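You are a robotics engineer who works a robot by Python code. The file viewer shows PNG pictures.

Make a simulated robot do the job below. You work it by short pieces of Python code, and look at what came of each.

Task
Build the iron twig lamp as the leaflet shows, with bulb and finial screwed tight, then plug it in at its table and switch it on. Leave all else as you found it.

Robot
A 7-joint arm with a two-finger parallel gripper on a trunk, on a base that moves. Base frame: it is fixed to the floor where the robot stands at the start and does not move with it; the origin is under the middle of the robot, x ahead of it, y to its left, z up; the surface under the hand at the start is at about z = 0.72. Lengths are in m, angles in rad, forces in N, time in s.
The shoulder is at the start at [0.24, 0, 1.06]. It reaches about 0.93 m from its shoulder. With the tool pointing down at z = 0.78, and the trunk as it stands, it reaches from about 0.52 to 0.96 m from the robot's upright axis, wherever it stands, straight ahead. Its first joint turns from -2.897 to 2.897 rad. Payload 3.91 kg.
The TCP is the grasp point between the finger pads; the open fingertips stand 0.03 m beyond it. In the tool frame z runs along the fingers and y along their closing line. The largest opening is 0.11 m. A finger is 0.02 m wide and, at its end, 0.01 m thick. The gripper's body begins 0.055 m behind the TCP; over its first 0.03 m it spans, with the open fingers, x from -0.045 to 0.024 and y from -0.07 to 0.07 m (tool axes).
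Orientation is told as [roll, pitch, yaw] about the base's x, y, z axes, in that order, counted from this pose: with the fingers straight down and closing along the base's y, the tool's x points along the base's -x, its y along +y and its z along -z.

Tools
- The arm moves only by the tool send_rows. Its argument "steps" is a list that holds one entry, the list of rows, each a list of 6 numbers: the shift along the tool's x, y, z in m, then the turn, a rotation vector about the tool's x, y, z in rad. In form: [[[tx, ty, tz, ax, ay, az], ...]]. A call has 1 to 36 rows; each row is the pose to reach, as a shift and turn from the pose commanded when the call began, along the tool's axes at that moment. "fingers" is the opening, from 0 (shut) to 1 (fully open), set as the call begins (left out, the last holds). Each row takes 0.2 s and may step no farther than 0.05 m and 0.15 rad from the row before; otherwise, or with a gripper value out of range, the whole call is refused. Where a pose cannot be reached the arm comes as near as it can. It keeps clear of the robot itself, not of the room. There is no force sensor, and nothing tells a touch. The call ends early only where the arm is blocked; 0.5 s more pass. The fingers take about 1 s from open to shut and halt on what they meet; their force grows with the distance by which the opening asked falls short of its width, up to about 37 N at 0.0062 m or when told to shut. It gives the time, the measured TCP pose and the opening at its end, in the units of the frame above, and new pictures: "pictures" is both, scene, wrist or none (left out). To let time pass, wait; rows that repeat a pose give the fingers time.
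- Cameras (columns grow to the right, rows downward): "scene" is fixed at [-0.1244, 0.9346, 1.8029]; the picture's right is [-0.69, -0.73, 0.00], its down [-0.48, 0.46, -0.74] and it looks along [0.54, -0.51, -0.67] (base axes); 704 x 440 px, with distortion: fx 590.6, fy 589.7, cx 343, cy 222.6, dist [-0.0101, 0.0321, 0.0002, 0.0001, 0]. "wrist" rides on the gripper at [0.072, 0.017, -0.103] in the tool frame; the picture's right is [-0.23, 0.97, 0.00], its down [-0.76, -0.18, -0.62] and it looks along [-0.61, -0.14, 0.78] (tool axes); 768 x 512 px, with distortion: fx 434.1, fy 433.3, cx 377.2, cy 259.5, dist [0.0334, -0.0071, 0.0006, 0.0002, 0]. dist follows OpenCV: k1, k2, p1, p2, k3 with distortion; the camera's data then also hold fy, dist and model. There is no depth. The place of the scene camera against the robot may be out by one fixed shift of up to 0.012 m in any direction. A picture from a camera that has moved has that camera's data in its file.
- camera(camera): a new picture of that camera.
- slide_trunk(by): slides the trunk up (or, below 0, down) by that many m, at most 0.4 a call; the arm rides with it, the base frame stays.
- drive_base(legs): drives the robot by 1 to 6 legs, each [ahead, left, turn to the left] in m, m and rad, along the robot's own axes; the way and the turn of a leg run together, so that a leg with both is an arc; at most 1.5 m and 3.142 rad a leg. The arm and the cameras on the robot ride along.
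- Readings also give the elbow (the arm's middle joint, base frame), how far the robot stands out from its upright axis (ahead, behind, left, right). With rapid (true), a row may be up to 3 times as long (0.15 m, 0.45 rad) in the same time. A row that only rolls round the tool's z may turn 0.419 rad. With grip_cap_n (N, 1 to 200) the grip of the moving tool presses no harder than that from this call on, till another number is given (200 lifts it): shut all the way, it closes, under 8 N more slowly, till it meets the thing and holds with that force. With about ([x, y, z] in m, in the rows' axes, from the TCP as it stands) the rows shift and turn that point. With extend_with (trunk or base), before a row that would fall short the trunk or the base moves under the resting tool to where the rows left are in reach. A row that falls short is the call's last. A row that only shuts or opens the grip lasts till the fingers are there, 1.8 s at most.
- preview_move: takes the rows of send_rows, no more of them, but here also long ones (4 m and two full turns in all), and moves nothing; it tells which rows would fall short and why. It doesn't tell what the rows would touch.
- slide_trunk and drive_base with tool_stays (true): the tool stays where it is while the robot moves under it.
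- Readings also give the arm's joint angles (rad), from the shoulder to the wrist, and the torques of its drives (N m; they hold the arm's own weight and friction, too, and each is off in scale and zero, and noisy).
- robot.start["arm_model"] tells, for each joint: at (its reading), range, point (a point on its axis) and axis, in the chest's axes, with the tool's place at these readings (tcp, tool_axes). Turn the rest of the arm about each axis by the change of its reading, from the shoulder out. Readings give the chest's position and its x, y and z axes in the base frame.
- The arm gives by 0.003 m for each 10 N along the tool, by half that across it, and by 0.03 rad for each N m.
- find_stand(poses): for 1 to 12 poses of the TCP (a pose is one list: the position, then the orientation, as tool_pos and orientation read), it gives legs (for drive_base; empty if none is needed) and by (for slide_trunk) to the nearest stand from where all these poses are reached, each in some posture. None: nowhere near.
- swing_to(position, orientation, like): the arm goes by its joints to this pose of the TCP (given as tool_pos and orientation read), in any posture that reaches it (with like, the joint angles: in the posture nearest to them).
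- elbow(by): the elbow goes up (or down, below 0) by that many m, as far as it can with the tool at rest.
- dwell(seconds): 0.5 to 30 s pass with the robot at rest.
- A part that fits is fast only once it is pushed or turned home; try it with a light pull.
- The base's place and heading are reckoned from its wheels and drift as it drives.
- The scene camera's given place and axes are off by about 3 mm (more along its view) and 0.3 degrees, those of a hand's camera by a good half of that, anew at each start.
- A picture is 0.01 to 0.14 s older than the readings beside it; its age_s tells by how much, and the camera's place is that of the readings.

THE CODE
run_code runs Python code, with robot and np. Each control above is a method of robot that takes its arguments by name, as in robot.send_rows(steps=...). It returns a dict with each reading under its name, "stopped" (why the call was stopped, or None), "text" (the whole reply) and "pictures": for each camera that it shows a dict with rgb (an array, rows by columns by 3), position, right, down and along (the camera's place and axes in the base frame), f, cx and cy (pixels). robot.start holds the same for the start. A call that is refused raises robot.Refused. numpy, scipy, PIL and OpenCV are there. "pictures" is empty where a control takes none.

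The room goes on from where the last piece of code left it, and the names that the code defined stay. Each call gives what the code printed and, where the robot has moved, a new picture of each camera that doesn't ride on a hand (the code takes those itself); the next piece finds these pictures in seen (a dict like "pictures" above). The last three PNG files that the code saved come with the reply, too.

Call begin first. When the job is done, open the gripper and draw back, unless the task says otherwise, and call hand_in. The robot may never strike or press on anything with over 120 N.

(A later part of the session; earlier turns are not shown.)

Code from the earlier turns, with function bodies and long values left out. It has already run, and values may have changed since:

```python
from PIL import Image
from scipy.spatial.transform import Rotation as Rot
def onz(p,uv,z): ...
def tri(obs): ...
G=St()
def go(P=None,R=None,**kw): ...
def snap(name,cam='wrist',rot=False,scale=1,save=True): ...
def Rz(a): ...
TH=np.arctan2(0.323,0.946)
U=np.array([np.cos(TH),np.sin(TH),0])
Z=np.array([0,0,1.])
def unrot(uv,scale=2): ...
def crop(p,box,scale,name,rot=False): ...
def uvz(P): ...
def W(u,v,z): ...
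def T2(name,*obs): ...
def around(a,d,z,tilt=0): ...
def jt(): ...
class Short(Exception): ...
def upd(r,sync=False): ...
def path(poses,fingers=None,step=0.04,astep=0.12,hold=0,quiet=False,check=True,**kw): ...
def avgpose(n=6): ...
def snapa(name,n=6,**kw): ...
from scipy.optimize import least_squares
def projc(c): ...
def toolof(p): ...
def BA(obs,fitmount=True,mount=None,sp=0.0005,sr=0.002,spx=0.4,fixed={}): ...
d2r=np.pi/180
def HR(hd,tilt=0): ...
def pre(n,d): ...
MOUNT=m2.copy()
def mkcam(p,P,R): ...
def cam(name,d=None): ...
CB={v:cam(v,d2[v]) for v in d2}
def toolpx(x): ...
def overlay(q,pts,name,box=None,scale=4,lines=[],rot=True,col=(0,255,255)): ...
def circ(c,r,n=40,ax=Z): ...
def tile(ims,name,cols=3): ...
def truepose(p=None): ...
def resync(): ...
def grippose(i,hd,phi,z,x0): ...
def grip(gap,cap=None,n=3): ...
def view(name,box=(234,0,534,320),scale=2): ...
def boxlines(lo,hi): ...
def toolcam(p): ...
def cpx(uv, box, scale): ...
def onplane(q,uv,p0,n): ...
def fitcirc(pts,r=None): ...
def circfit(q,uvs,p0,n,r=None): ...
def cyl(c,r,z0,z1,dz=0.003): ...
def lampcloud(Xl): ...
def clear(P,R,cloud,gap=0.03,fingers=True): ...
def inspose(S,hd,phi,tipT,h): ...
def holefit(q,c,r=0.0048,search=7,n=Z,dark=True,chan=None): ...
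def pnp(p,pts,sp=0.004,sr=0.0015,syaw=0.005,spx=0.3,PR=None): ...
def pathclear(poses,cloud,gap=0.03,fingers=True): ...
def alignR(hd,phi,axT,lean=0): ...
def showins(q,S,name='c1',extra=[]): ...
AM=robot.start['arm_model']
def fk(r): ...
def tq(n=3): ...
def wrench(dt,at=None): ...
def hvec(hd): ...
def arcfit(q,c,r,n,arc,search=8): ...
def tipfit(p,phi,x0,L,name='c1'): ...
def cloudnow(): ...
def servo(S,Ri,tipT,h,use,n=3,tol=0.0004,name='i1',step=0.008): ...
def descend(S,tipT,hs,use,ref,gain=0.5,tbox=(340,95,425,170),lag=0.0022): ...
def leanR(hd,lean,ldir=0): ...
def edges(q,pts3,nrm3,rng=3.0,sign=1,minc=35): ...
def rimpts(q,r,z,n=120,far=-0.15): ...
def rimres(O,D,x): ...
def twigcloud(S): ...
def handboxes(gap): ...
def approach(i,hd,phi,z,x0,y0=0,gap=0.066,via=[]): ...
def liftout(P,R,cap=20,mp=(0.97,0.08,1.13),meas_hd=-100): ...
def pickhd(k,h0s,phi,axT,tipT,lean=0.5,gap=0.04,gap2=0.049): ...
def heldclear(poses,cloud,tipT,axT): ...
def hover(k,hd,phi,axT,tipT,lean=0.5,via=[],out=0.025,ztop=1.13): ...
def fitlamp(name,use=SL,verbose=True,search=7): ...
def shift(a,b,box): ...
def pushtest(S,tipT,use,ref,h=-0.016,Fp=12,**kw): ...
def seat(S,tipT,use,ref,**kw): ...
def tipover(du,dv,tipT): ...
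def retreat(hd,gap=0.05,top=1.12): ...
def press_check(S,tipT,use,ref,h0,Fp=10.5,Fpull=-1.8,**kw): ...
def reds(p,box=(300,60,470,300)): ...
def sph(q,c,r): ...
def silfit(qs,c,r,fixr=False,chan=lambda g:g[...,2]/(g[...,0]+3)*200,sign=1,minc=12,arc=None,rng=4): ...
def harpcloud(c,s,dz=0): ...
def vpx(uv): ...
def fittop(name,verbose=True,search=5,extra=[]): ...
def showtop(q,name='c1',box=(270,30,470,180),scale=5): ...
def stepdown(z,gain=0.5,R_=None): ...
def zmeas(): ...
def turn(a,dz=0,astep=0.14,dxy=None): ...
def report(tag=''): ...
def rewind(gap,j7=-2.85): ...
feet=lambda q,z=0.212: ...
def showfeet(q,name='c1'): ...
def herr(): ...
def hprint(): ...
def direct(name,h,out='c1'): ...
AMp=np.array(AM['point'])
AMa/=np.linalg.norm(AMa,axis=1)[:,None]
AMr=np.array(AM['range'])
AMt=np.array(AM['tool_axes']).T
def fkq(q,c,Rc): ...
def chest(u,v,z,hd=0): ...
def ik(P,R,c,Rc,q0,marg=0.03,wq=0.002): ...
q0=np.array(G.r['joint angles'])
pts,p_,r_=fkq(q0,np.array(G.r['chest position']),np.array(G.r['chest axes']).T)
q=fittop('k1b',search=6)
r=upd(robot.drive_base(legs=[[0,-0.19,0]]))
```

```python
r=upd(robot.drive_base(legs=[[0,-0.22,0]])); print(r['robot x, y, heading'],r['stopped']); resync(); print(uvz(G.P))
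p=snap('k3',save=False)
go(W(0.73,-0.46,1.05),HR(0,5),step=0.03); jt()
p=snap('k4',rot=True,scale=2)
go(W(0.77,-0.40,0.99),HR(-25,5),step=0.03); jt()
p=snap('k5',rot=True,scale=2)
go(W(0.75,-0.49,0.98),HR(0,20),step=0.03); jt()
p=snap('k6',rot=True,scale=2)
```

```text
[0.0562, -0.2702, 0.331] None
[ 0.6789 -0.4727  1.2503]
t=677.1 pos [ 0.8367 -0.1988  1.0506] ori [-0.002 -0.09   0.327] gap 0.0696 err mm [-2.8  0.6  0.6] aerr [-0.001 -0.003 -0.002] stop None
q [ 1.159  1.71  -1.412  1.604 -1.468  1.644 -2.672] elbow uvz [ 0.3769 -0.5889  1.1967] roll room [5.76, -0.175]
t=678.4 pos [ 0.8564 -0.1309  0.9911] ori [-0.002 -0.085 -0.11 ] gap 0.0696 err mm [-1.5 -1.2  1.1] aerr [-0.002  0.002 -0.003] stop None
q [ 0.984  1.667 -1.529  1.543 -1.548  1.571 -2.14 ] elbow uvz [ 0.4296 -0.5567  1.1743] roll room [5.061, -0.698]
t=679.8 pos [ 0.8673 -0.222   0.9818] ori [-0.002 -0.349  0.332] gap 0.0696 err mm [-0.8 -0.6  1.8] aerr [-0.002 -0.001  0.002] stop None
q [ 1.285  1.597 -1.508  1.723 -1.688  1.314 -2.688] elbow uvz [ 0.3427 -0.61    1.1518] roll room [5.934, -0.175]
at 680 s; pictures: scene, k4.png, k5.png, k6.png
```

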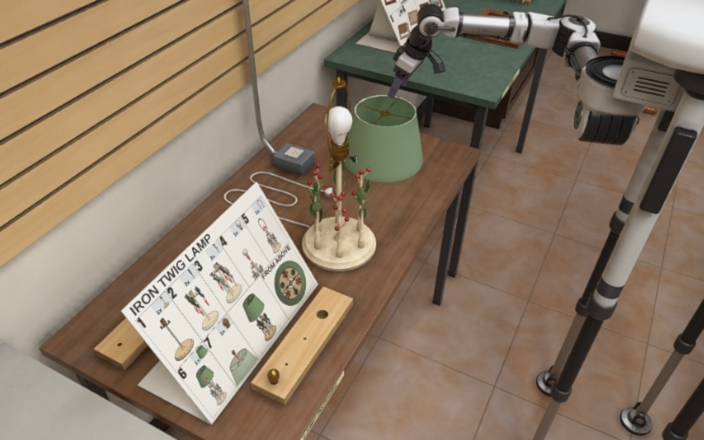

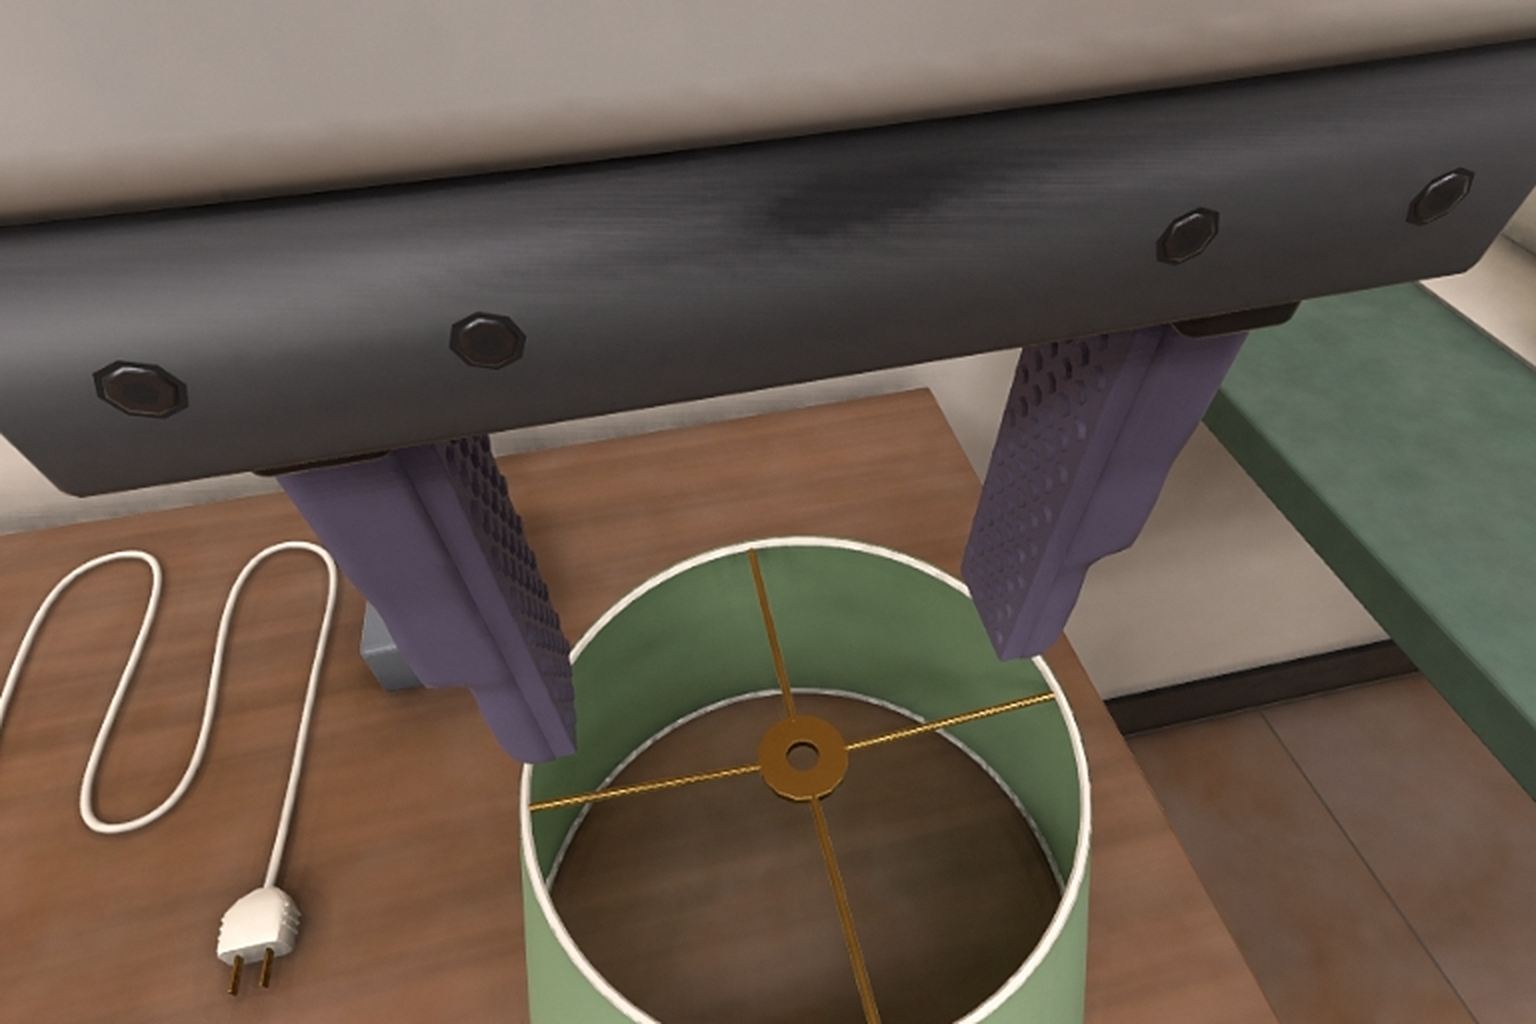

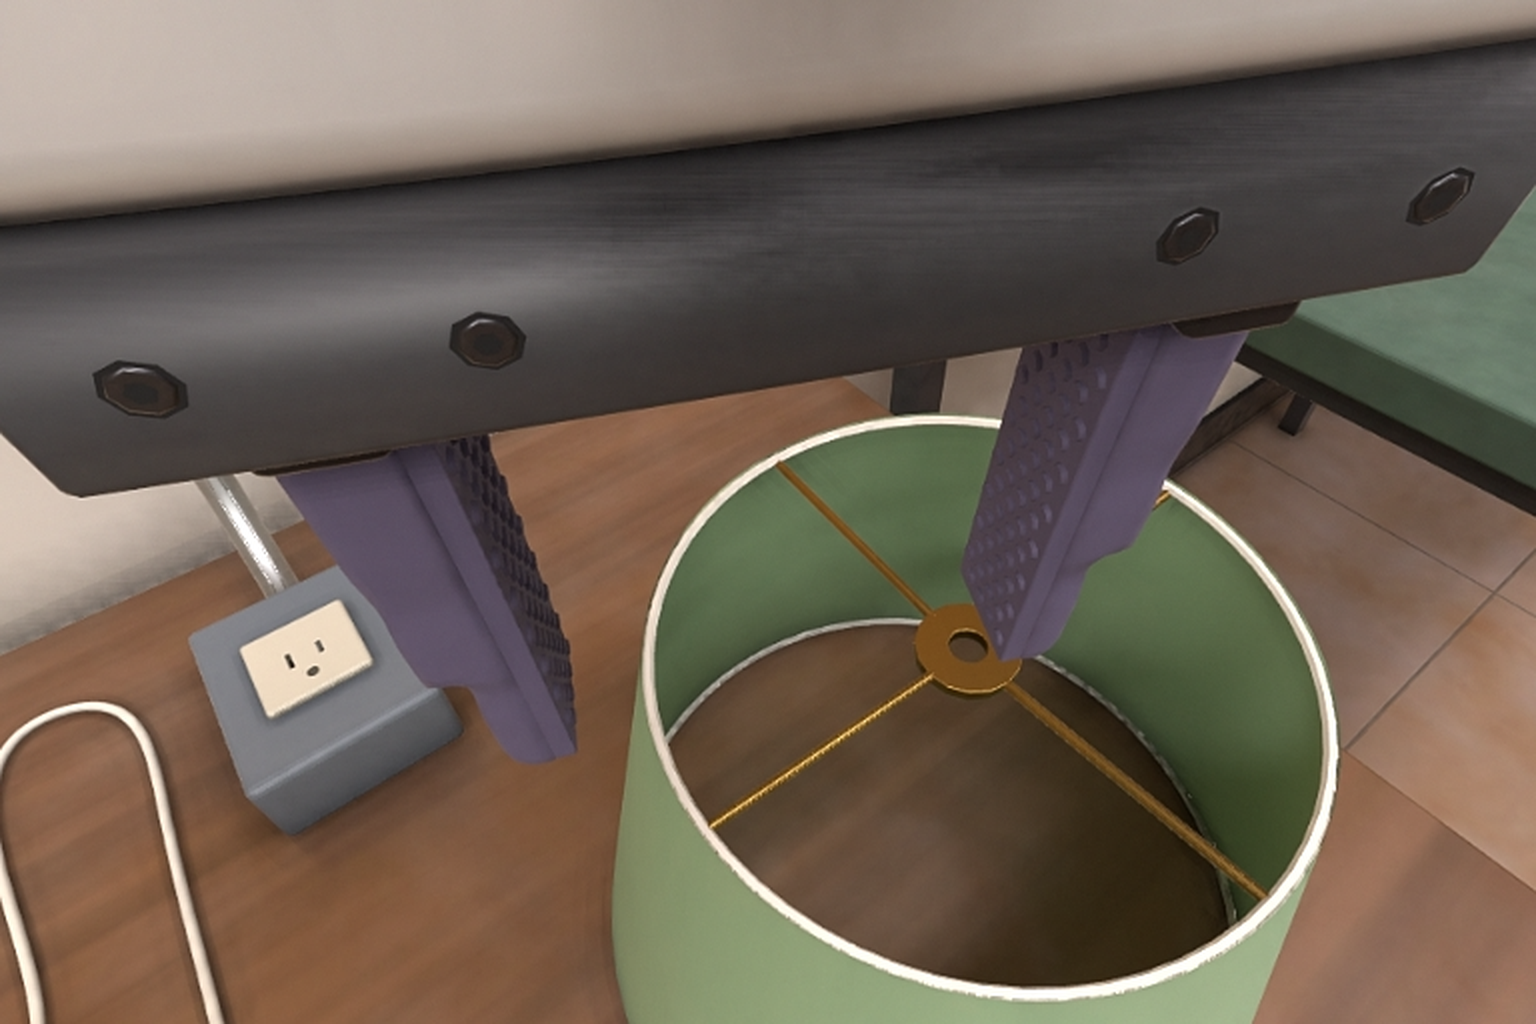

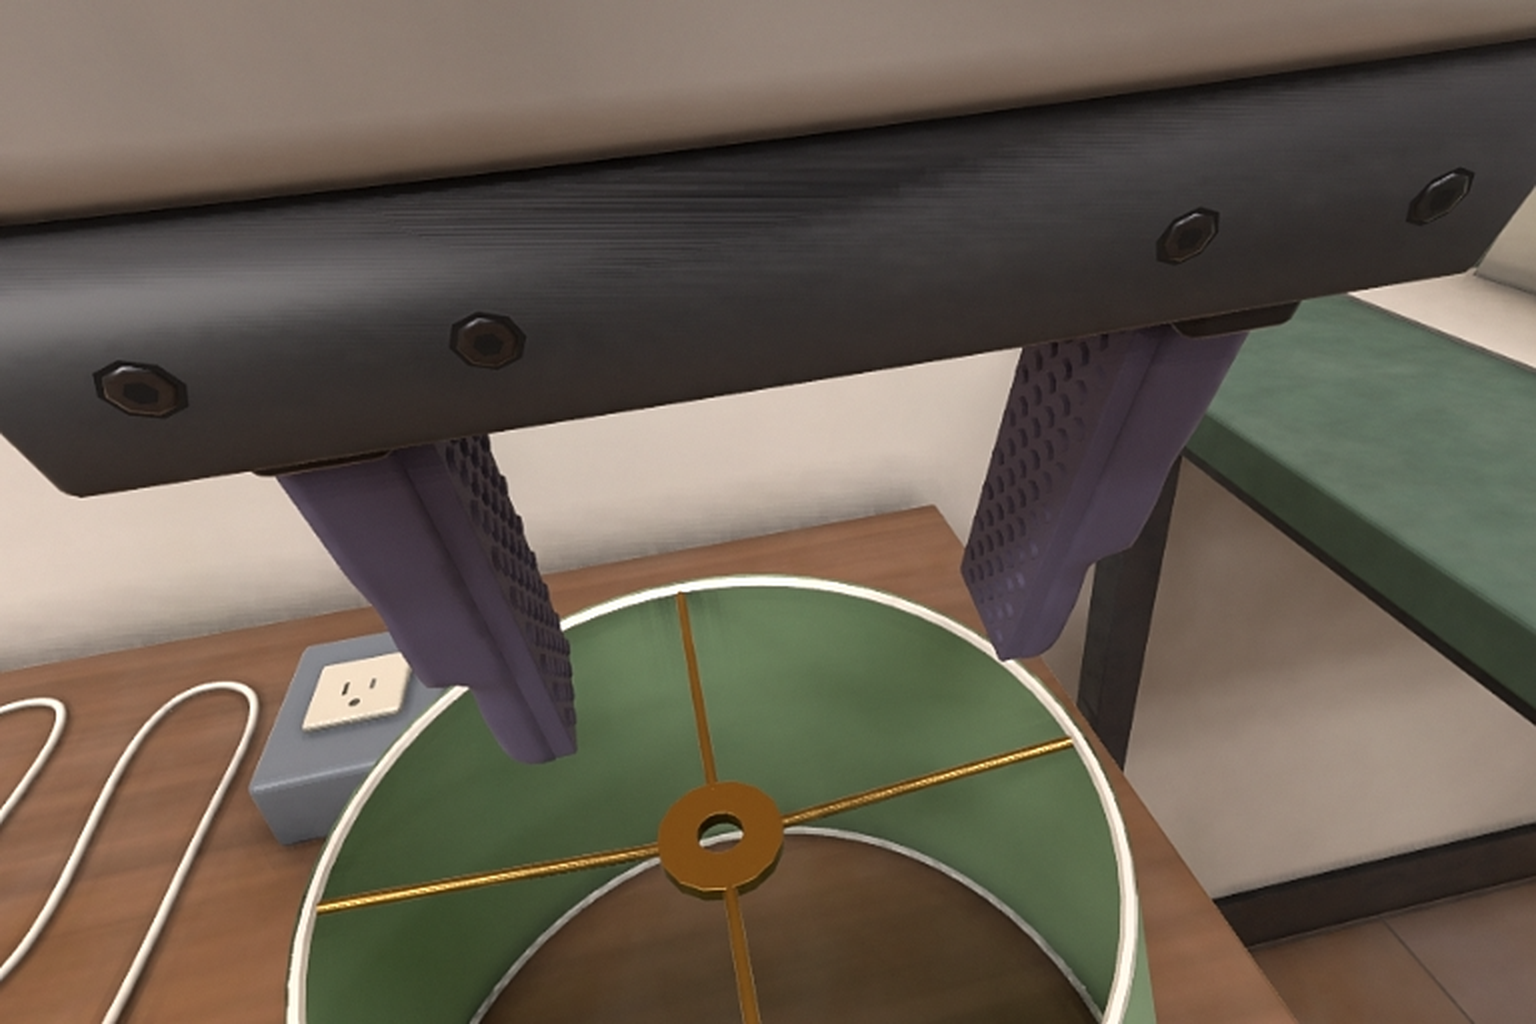

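```python
o={'k4':dict(ring=(802,754),far=(751,549),left=(531,809),right=(1054,696),gh=None),
   'k5':dict(ring=(967,645),far=(778,462),left=(712,826),right=(1169,494),near=(1266,898),gh=(313,671),sl=(290,661),sr=(320,646)),
   'k6':dict(ring=(720,831),far=(681,593),left=(317,909),right=(1073,743),gh=(354,702),sl=(346,689),sr=(372,683))}
for k in ('ring','far','left','right','gh','sl','sr'):
    ob=[(n,unrot(np.array(d[k],float))) for n,d in o.items() if d.get(k)]
    rs=[(mkcam(G.pics[n],*truepose(G.pics[n])) if False else G.pics[n],uv) for n,uv in ob]
    try: print(k,tri(rs))
    except Exception as e: print(k,'err',e)
```

```text
ring (array([ 0.8936, -0.1972,  0.8824]), [array([-0.3, -0.7]), array([ 0.3, -0.5]), array([-0.1,  1.5])])
far (array([ 0.9771, -0.1702,  0.8872]), [array([-0.5, -0.5]), array([ 0.4, -0.8]), array([0. , 1.3])])
left (array([ 0.8654, -0.115 ,  0.888 ]), [array([-0.3,  0. ]), array([ 0. , -1.5]), array([-0.4,  1.5])])
right (array([ 0.9195, -0.2805,  0.8882]), [array([-0.1, -0.8]), array([ 0.4, -0.5]), array([-0.3,  1.6])])
gh (array([1.0434, 0.0218, 0.7658]), [array([ 0. , -0.7]), array([-0.3,  0.6])])
sl (array([1.0528, 0.0316, 0.765 ]), [array([ 0. , -0.8]), array([-0.3,  0.7])])
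sr (array([1.0552, 0.0187, 0.7669]), [array([ 0. , -0.6]), array([-0.2,  0.6])])
at 680 s; pictures: none, as the robot has not moved
```

```python
obs={n:{k:unrot(np.array(v,float)) for k,v in d.items() if v and k!='near'} for n,d in o.items()}
m,ds,X6,res=BA(obs,fitmount=False,mount=MOUNT)
for k in X6: print(k,uvz(X6[k]).round(4))
for v in res: print(v,np.abs(res[v]).max().round(2),(ds[v]*1000).round(1)); CB[v]=cam(v,ds[v])
print('near',uvz(onz(CB['k5'],unrot(np.array(o['k5']['near'],float)),X6['far'][2])))
rg=X6['ring']; c0=lambda z:np.r_[rg[:2],z]
ims=[overlay(CB[n],[rg],None,box=(100,0,660,330),scale=2,lines=[circ(rg,0.0048),circ(rg,0.0145),circ(c0(0.89),0.089,97),circ(c0(0.72),0.115,97)]) for n in ('k4','k5','k6')]
Image.fromarray(np.vstack(ims[1:])).save('c1.png')
overlay(CB['k6'],[rg],'c2',box=(360,55,455,140),scale=12,lines=[circ(rg,0.0048),circ(rg,0.0145),circ(rg-Z*0.003,0.0145),circ(rg-Z*0.003,0.0048)]);
```

```text
far [ 0.8705 -0.4762  0.8885]
gh [ 0.9953 -0.3159  0.7688]
left [ 0.7826 -0.3876  0.889 ]
right [ 0.7802 -0.5619  0.8889]
ring [ 0.7828 -0.4747  0.8831]
sl [ 1.0073 -0.3097  0.7682]
sr [ 1.0055 -0.3226  0.77  ]
k4 0.26 [-0.2 -0.3 -0.3 -0.   1.1 -1.7]
k5 0.34 [-0.5  0.4 -0.3  0.7  0.2  0.8]
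k6 0.14 [ 0.6 -0.1  0.6 -0.3 -0.8  0.1]
near [ 0.6948 -0.4731  0.8885]
at 680 s; pictures: c1.png, c2.png
```

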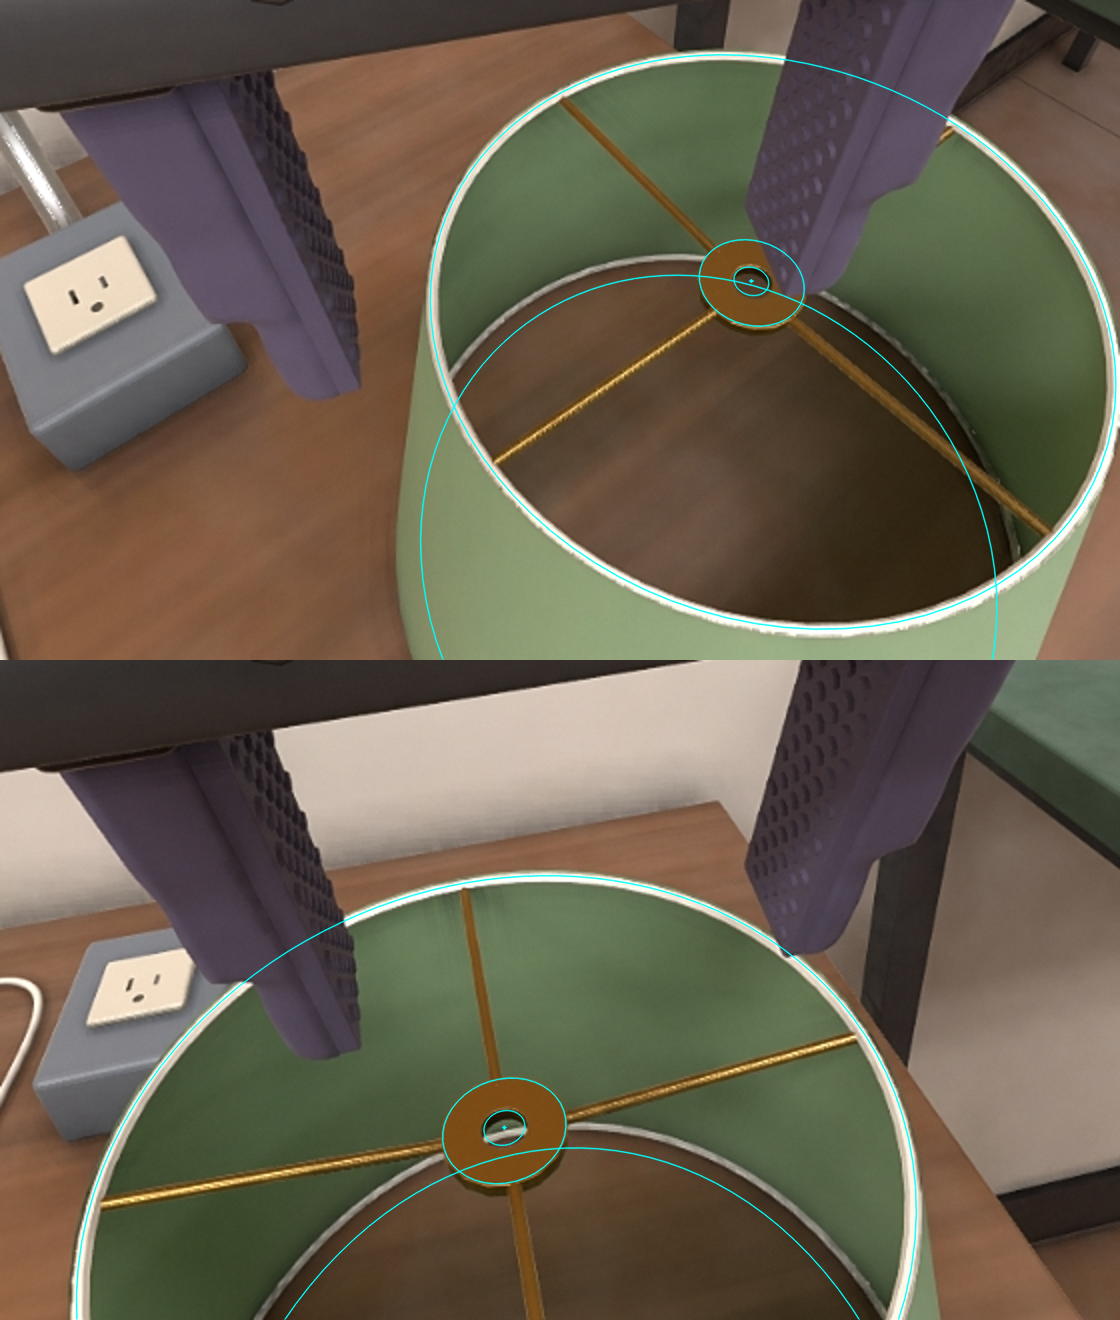

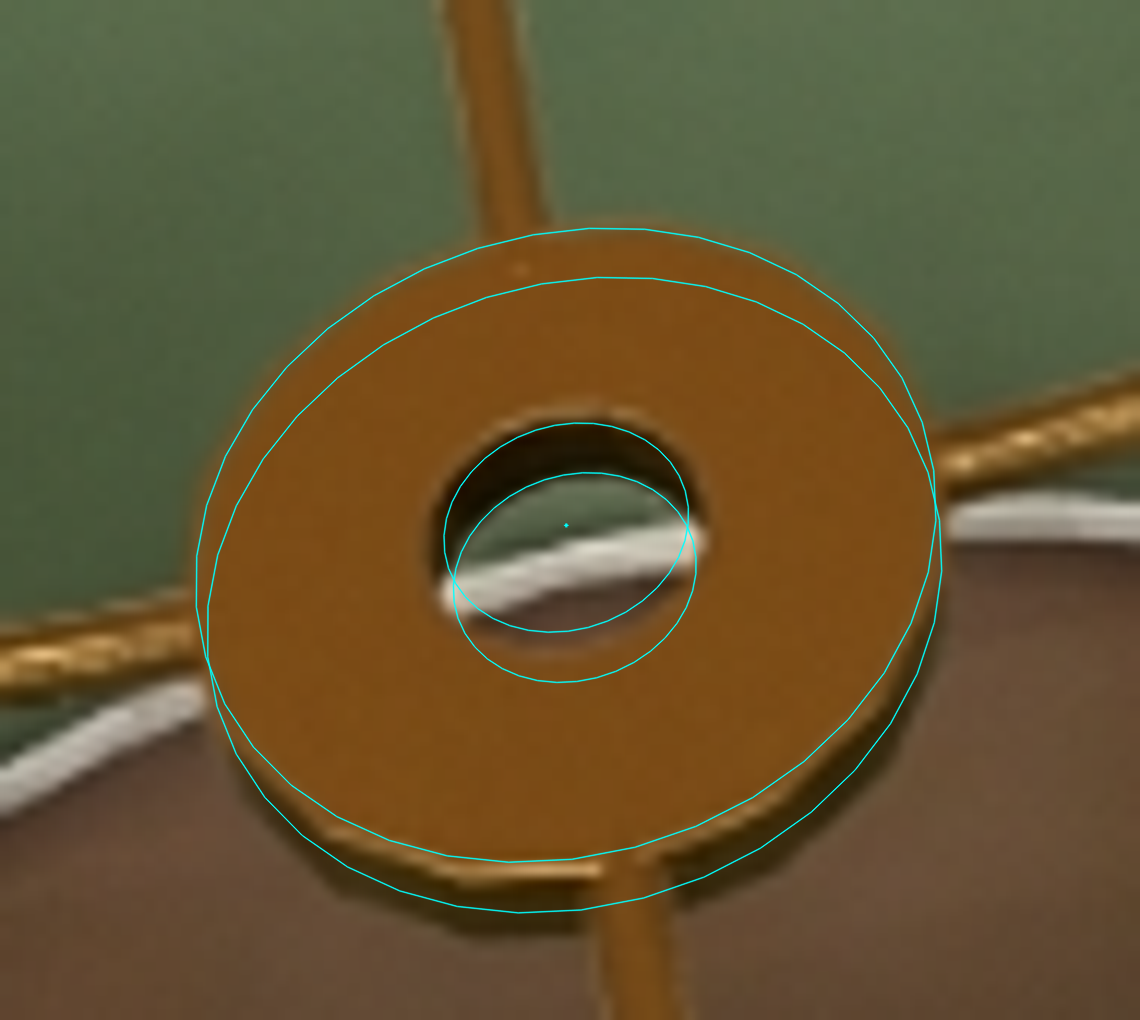

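```python
Rs=HR(-1.0,30); sd=hvec(-1.0)
GS=rg+sd*0.034; GS[2]=0.8834
PS=GS-Rs@np.array([0,0,0.012])
grip(0.03)
path([(PS+Z*0.06,Rs),(PS+Z*0.028,Rs)],step=0.02); jt()
p=snap('k7',rot=True,scale=2); Pt,Rt=truepose(p); q=mkcam(p,Pt,Rt); print(uvz(Pt-G.P)*1000)
overlay(q,[rg,GS],'c1',box=(260,0,480,260),scale=4,lines=[circ(rg,0.0055),circ(rg,0.015),[rg,X6['far']]]);
```

```text
gap asked 0.03 got 0.0294 None
t=684.0 pos [ 0.9193 -0.1875  0.9228] ori [ 0.002 -0.524  0.31 ] gap 0.0294 err mm [-1.5  0.2  1. ] aerr [ 0.002  0.    -0.001] stop None
q [ 1.197  1.473 -1.583  1.639 -1.922  1.1   -2.616] elbow uvz [ 0.3698 -0.6004  1.105 ] roll room [6.283, -0.349]
[0.4956 0.0854 1.3516]
at 684 s; pictures: scene, k7.png, c1.png
```

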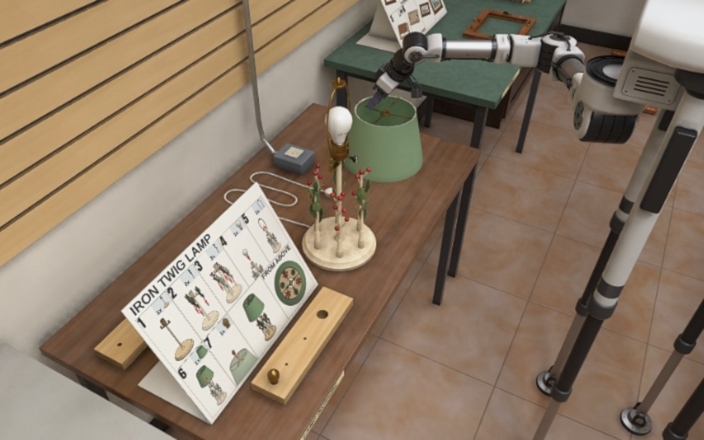

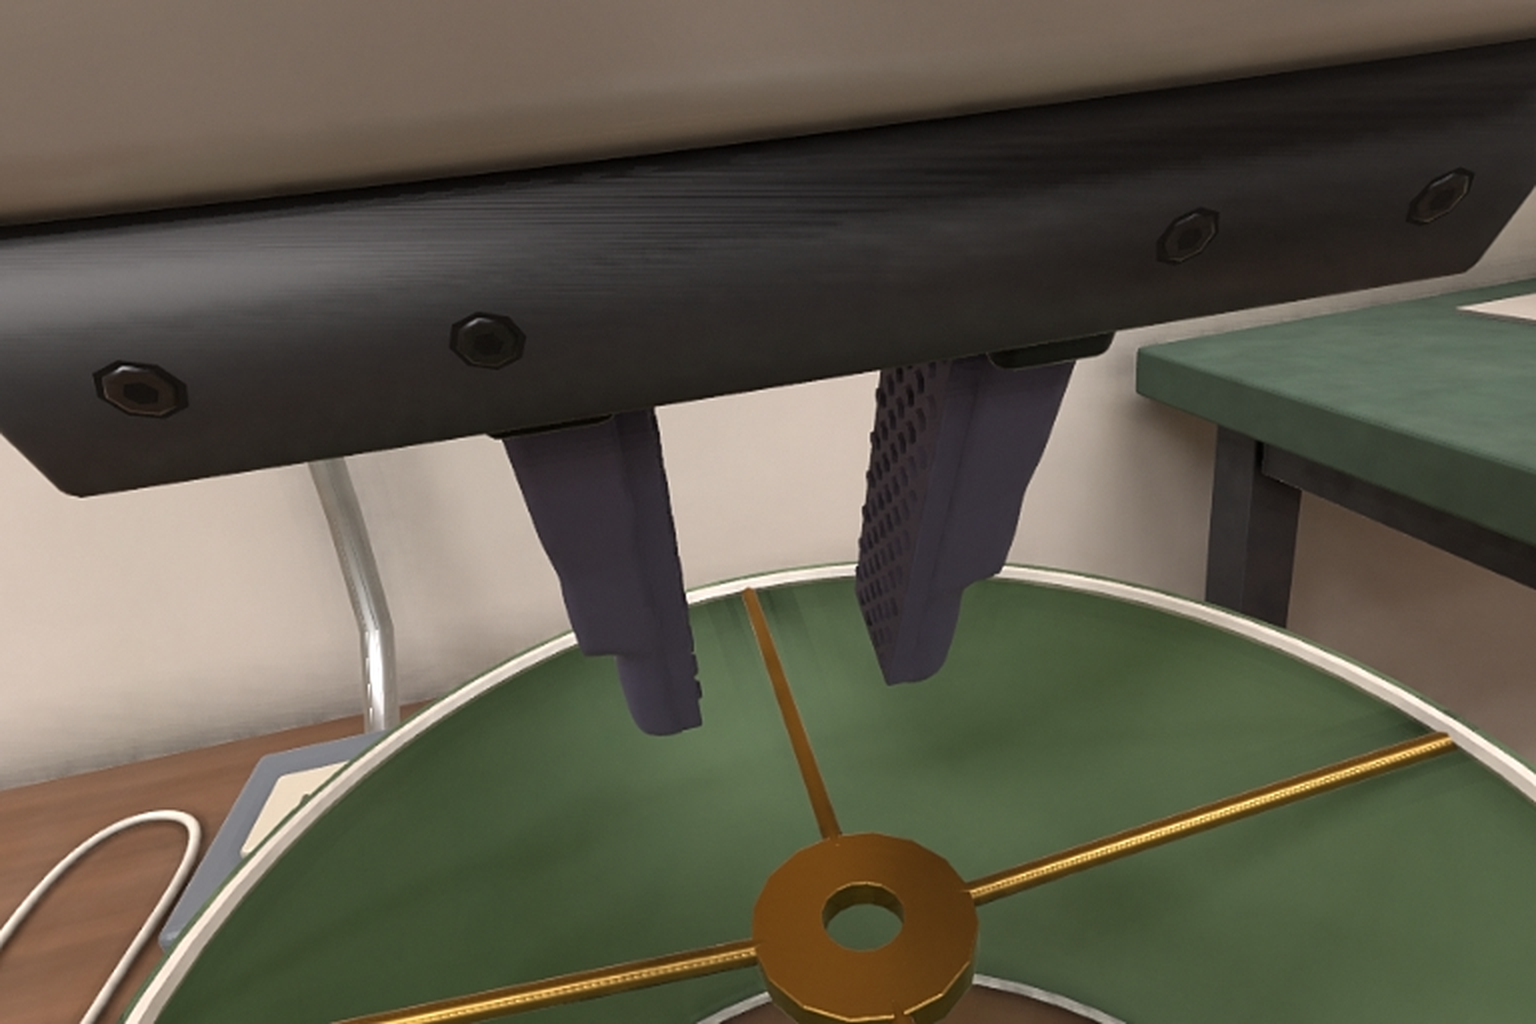

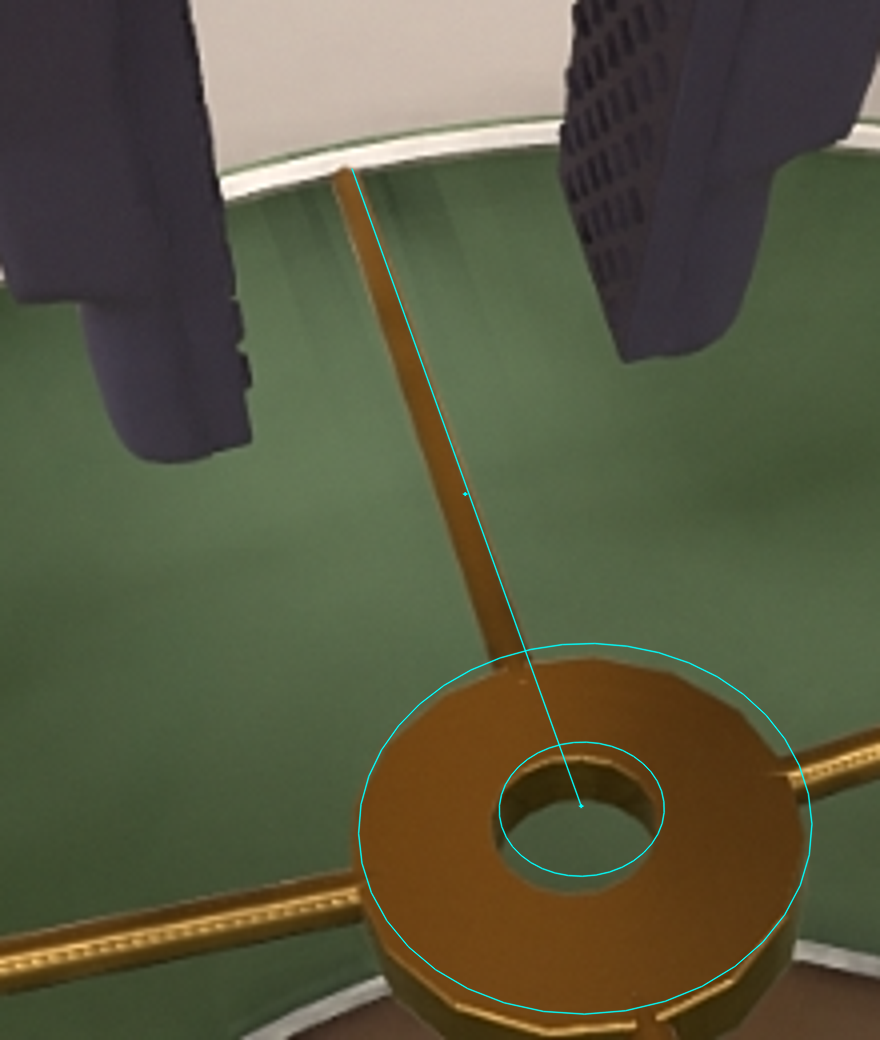

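```python
go(PS-Z*0.001,Rs,step=0.008,fingers=0.014/0.11,hold=2)
p=snap('k8',save=False); G.t0=tq(2)
grip(0.0,cap=30,n=6)
p=snap('k9',rot=True,scale=2); print(wrench(tq(2)-G.t0))
```

```text
t=685.2 pos [ 0.9198 -0.1859  0.8929] ori [ 0.004 -0.524  0.31 ] gap 0.0143 err mm [-1.   1.8  0.1] aerr [0.003 0.001 0.   ] stop None
gap asked 0.0 got 0.0014 None
[-1.23 -0.15  0.34  0.01 -0.17  0.04]
at 688 s; pictures: scene, k9.png
```

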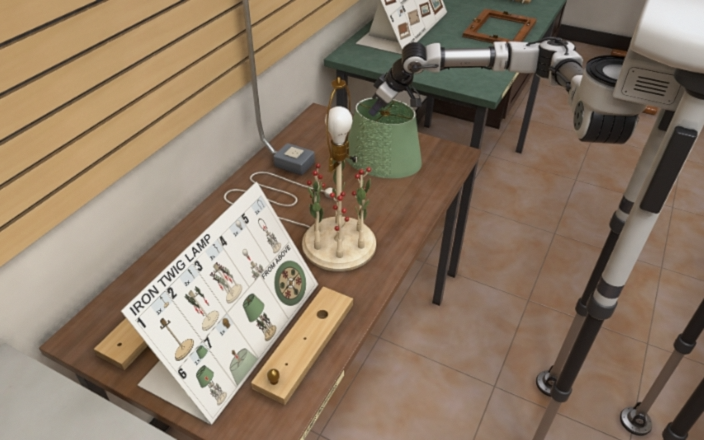

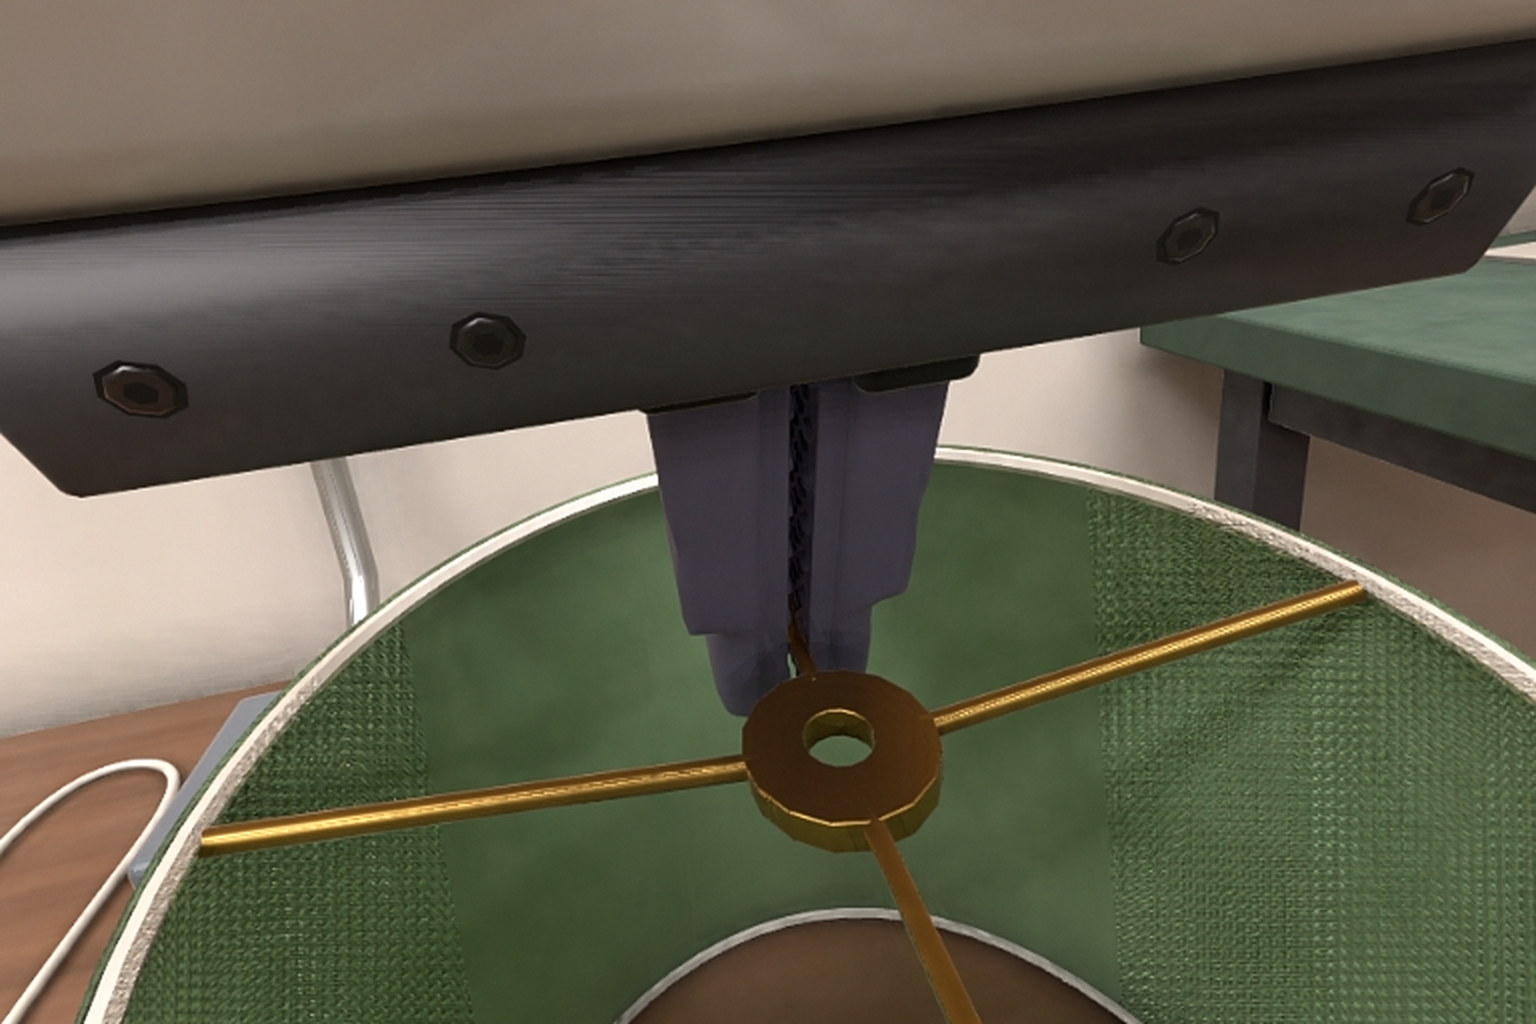

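```python
ims=[]
for n in ('k8','k9'):
    q=cam(n); ims.append(overlay(q,[rg],None,box=(0,0,768,300),scale=2,lines=[circ(rg-Z*0.001,0.0055),circ(rg-Z*0.001,0.015),circ(c0(0.889),0.089,97),circ(c0(0.721),0.1245,97)]))
Image.fromarray(np.vstack(ims)).save('c1.png')
s=snap('s21','scene',save=False); Image.fromarray(np.hstack([np.array(Image.fromarray(x['rgb']).crop((330,80,440,195)).resize((770,805),Image.BICUBIC)) for x in (G.pics['s20'],s)])).save('c2.png')
```

```text
at 688 s; pictures: c1.png, c2.png
```

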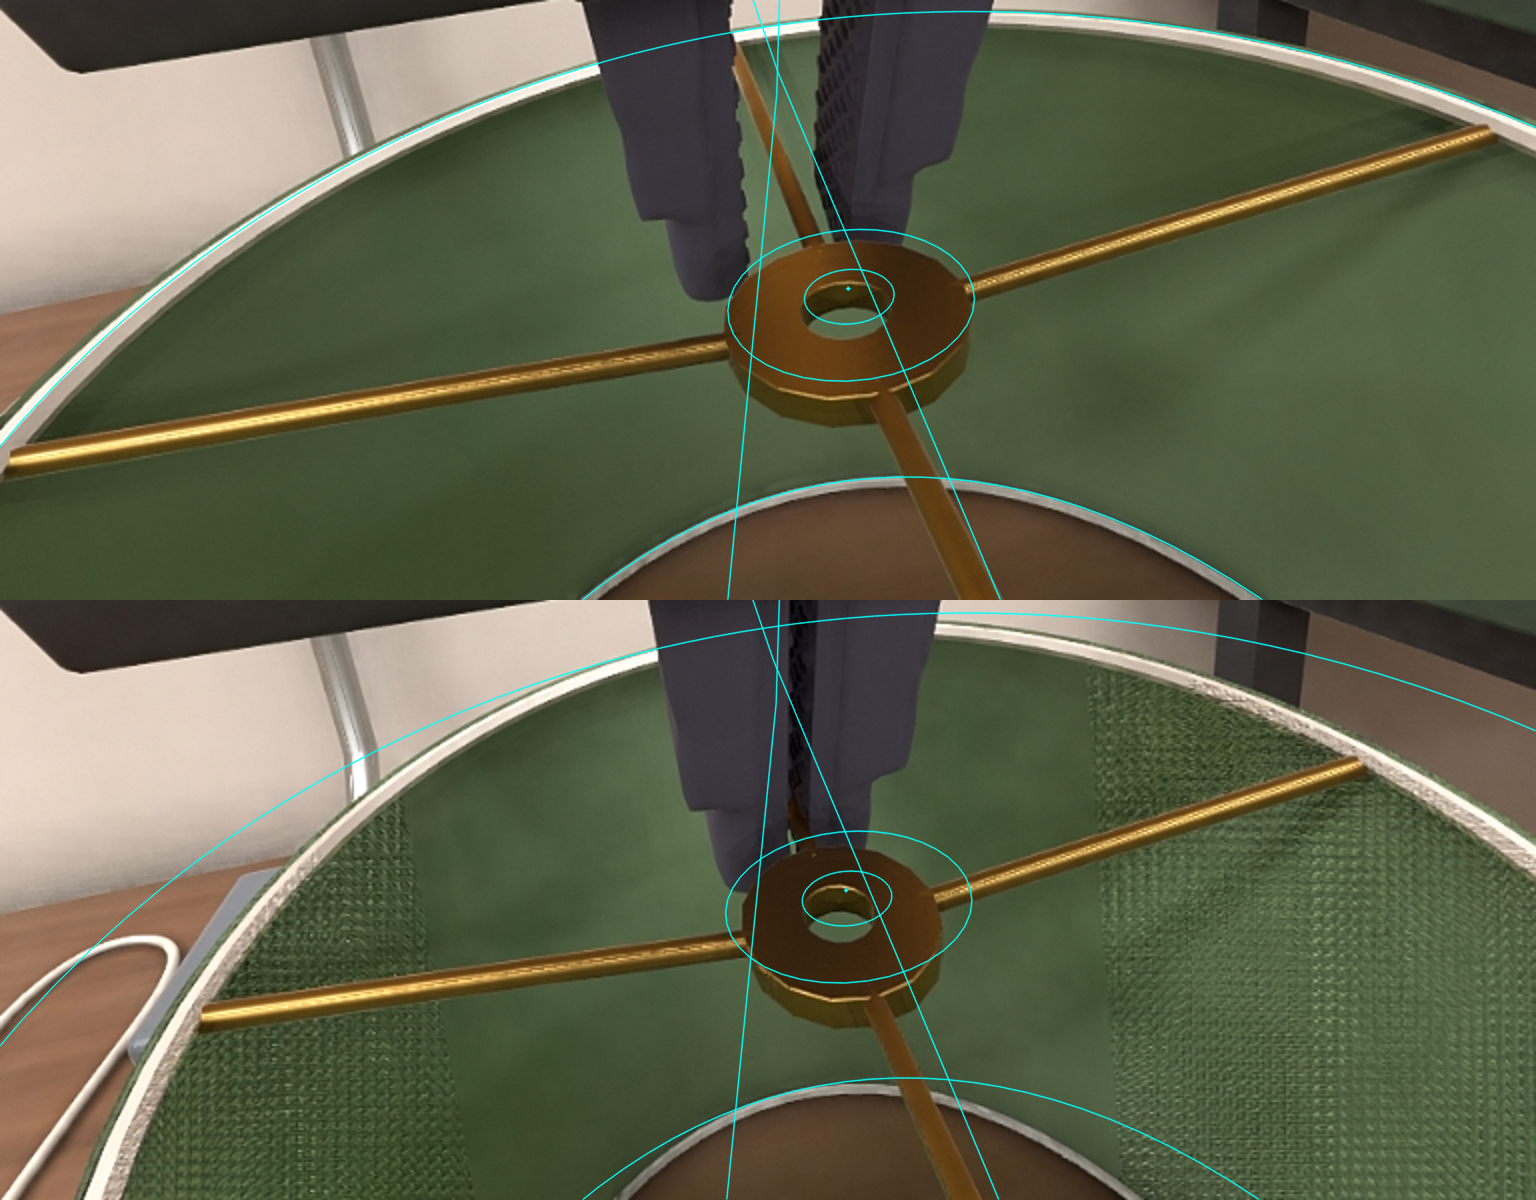

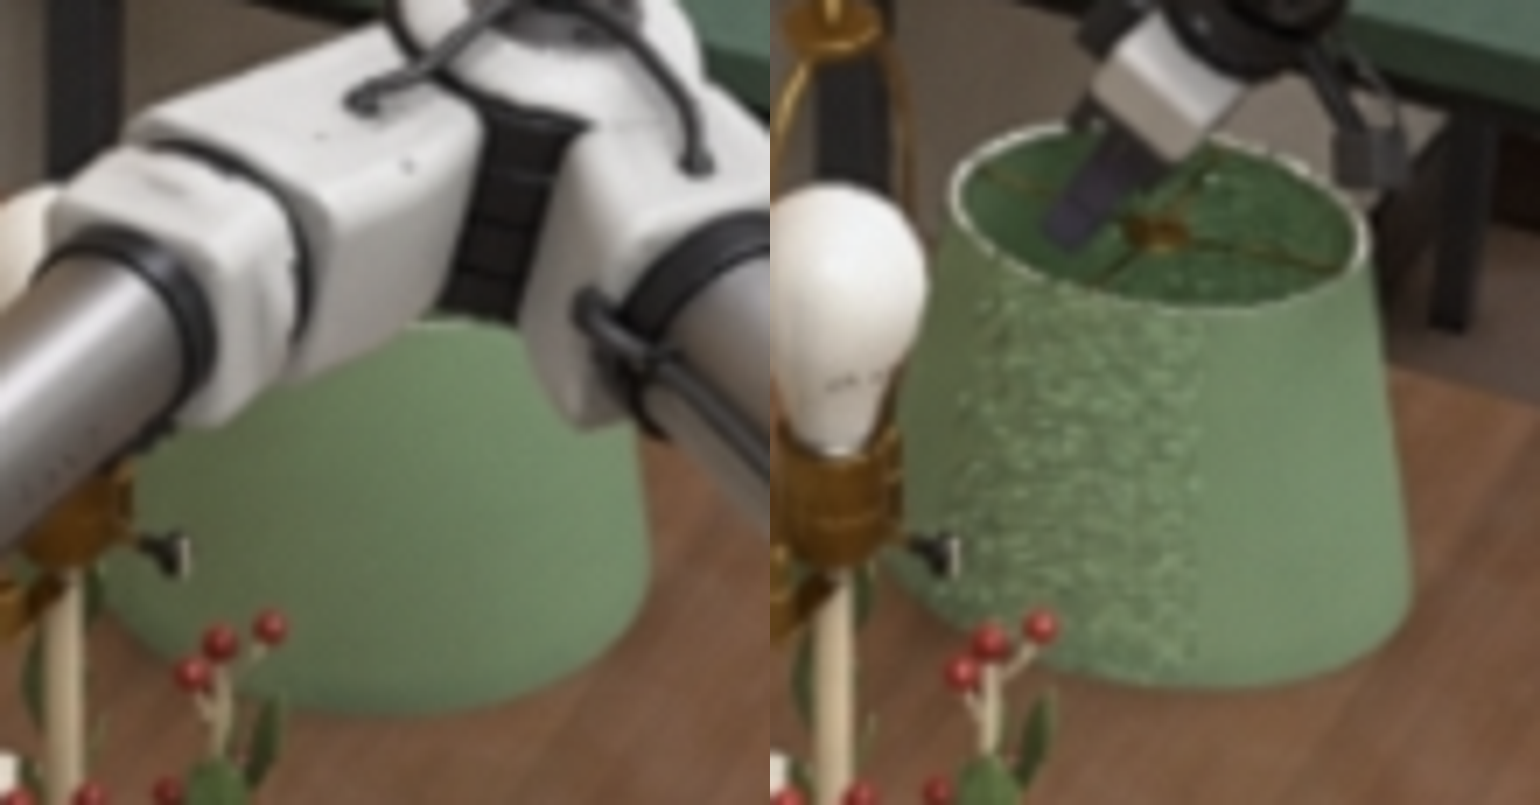

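```python
ims=[]
for capn in (15,8):
    grip(0.0,cap=capn,n=4); p=snap('k10_%d'%capn,save=False); q=cam('k10_%d'%capn)
    ims.append(overlay(q,[rg],None,box=(0,0,768,300),scale=2,lines=[circ(rg-Z*0.002,0.0055),circ(rg-Z*0.002,0.015)]))
Image.fromarray(np.vstack(ims)).save('c1.png')
```

```text
gap asked 0.0 got 0.0016 None
gap asked 0.0 got 0.0019 None
at 690 s; pictures: scene, c1.png
```

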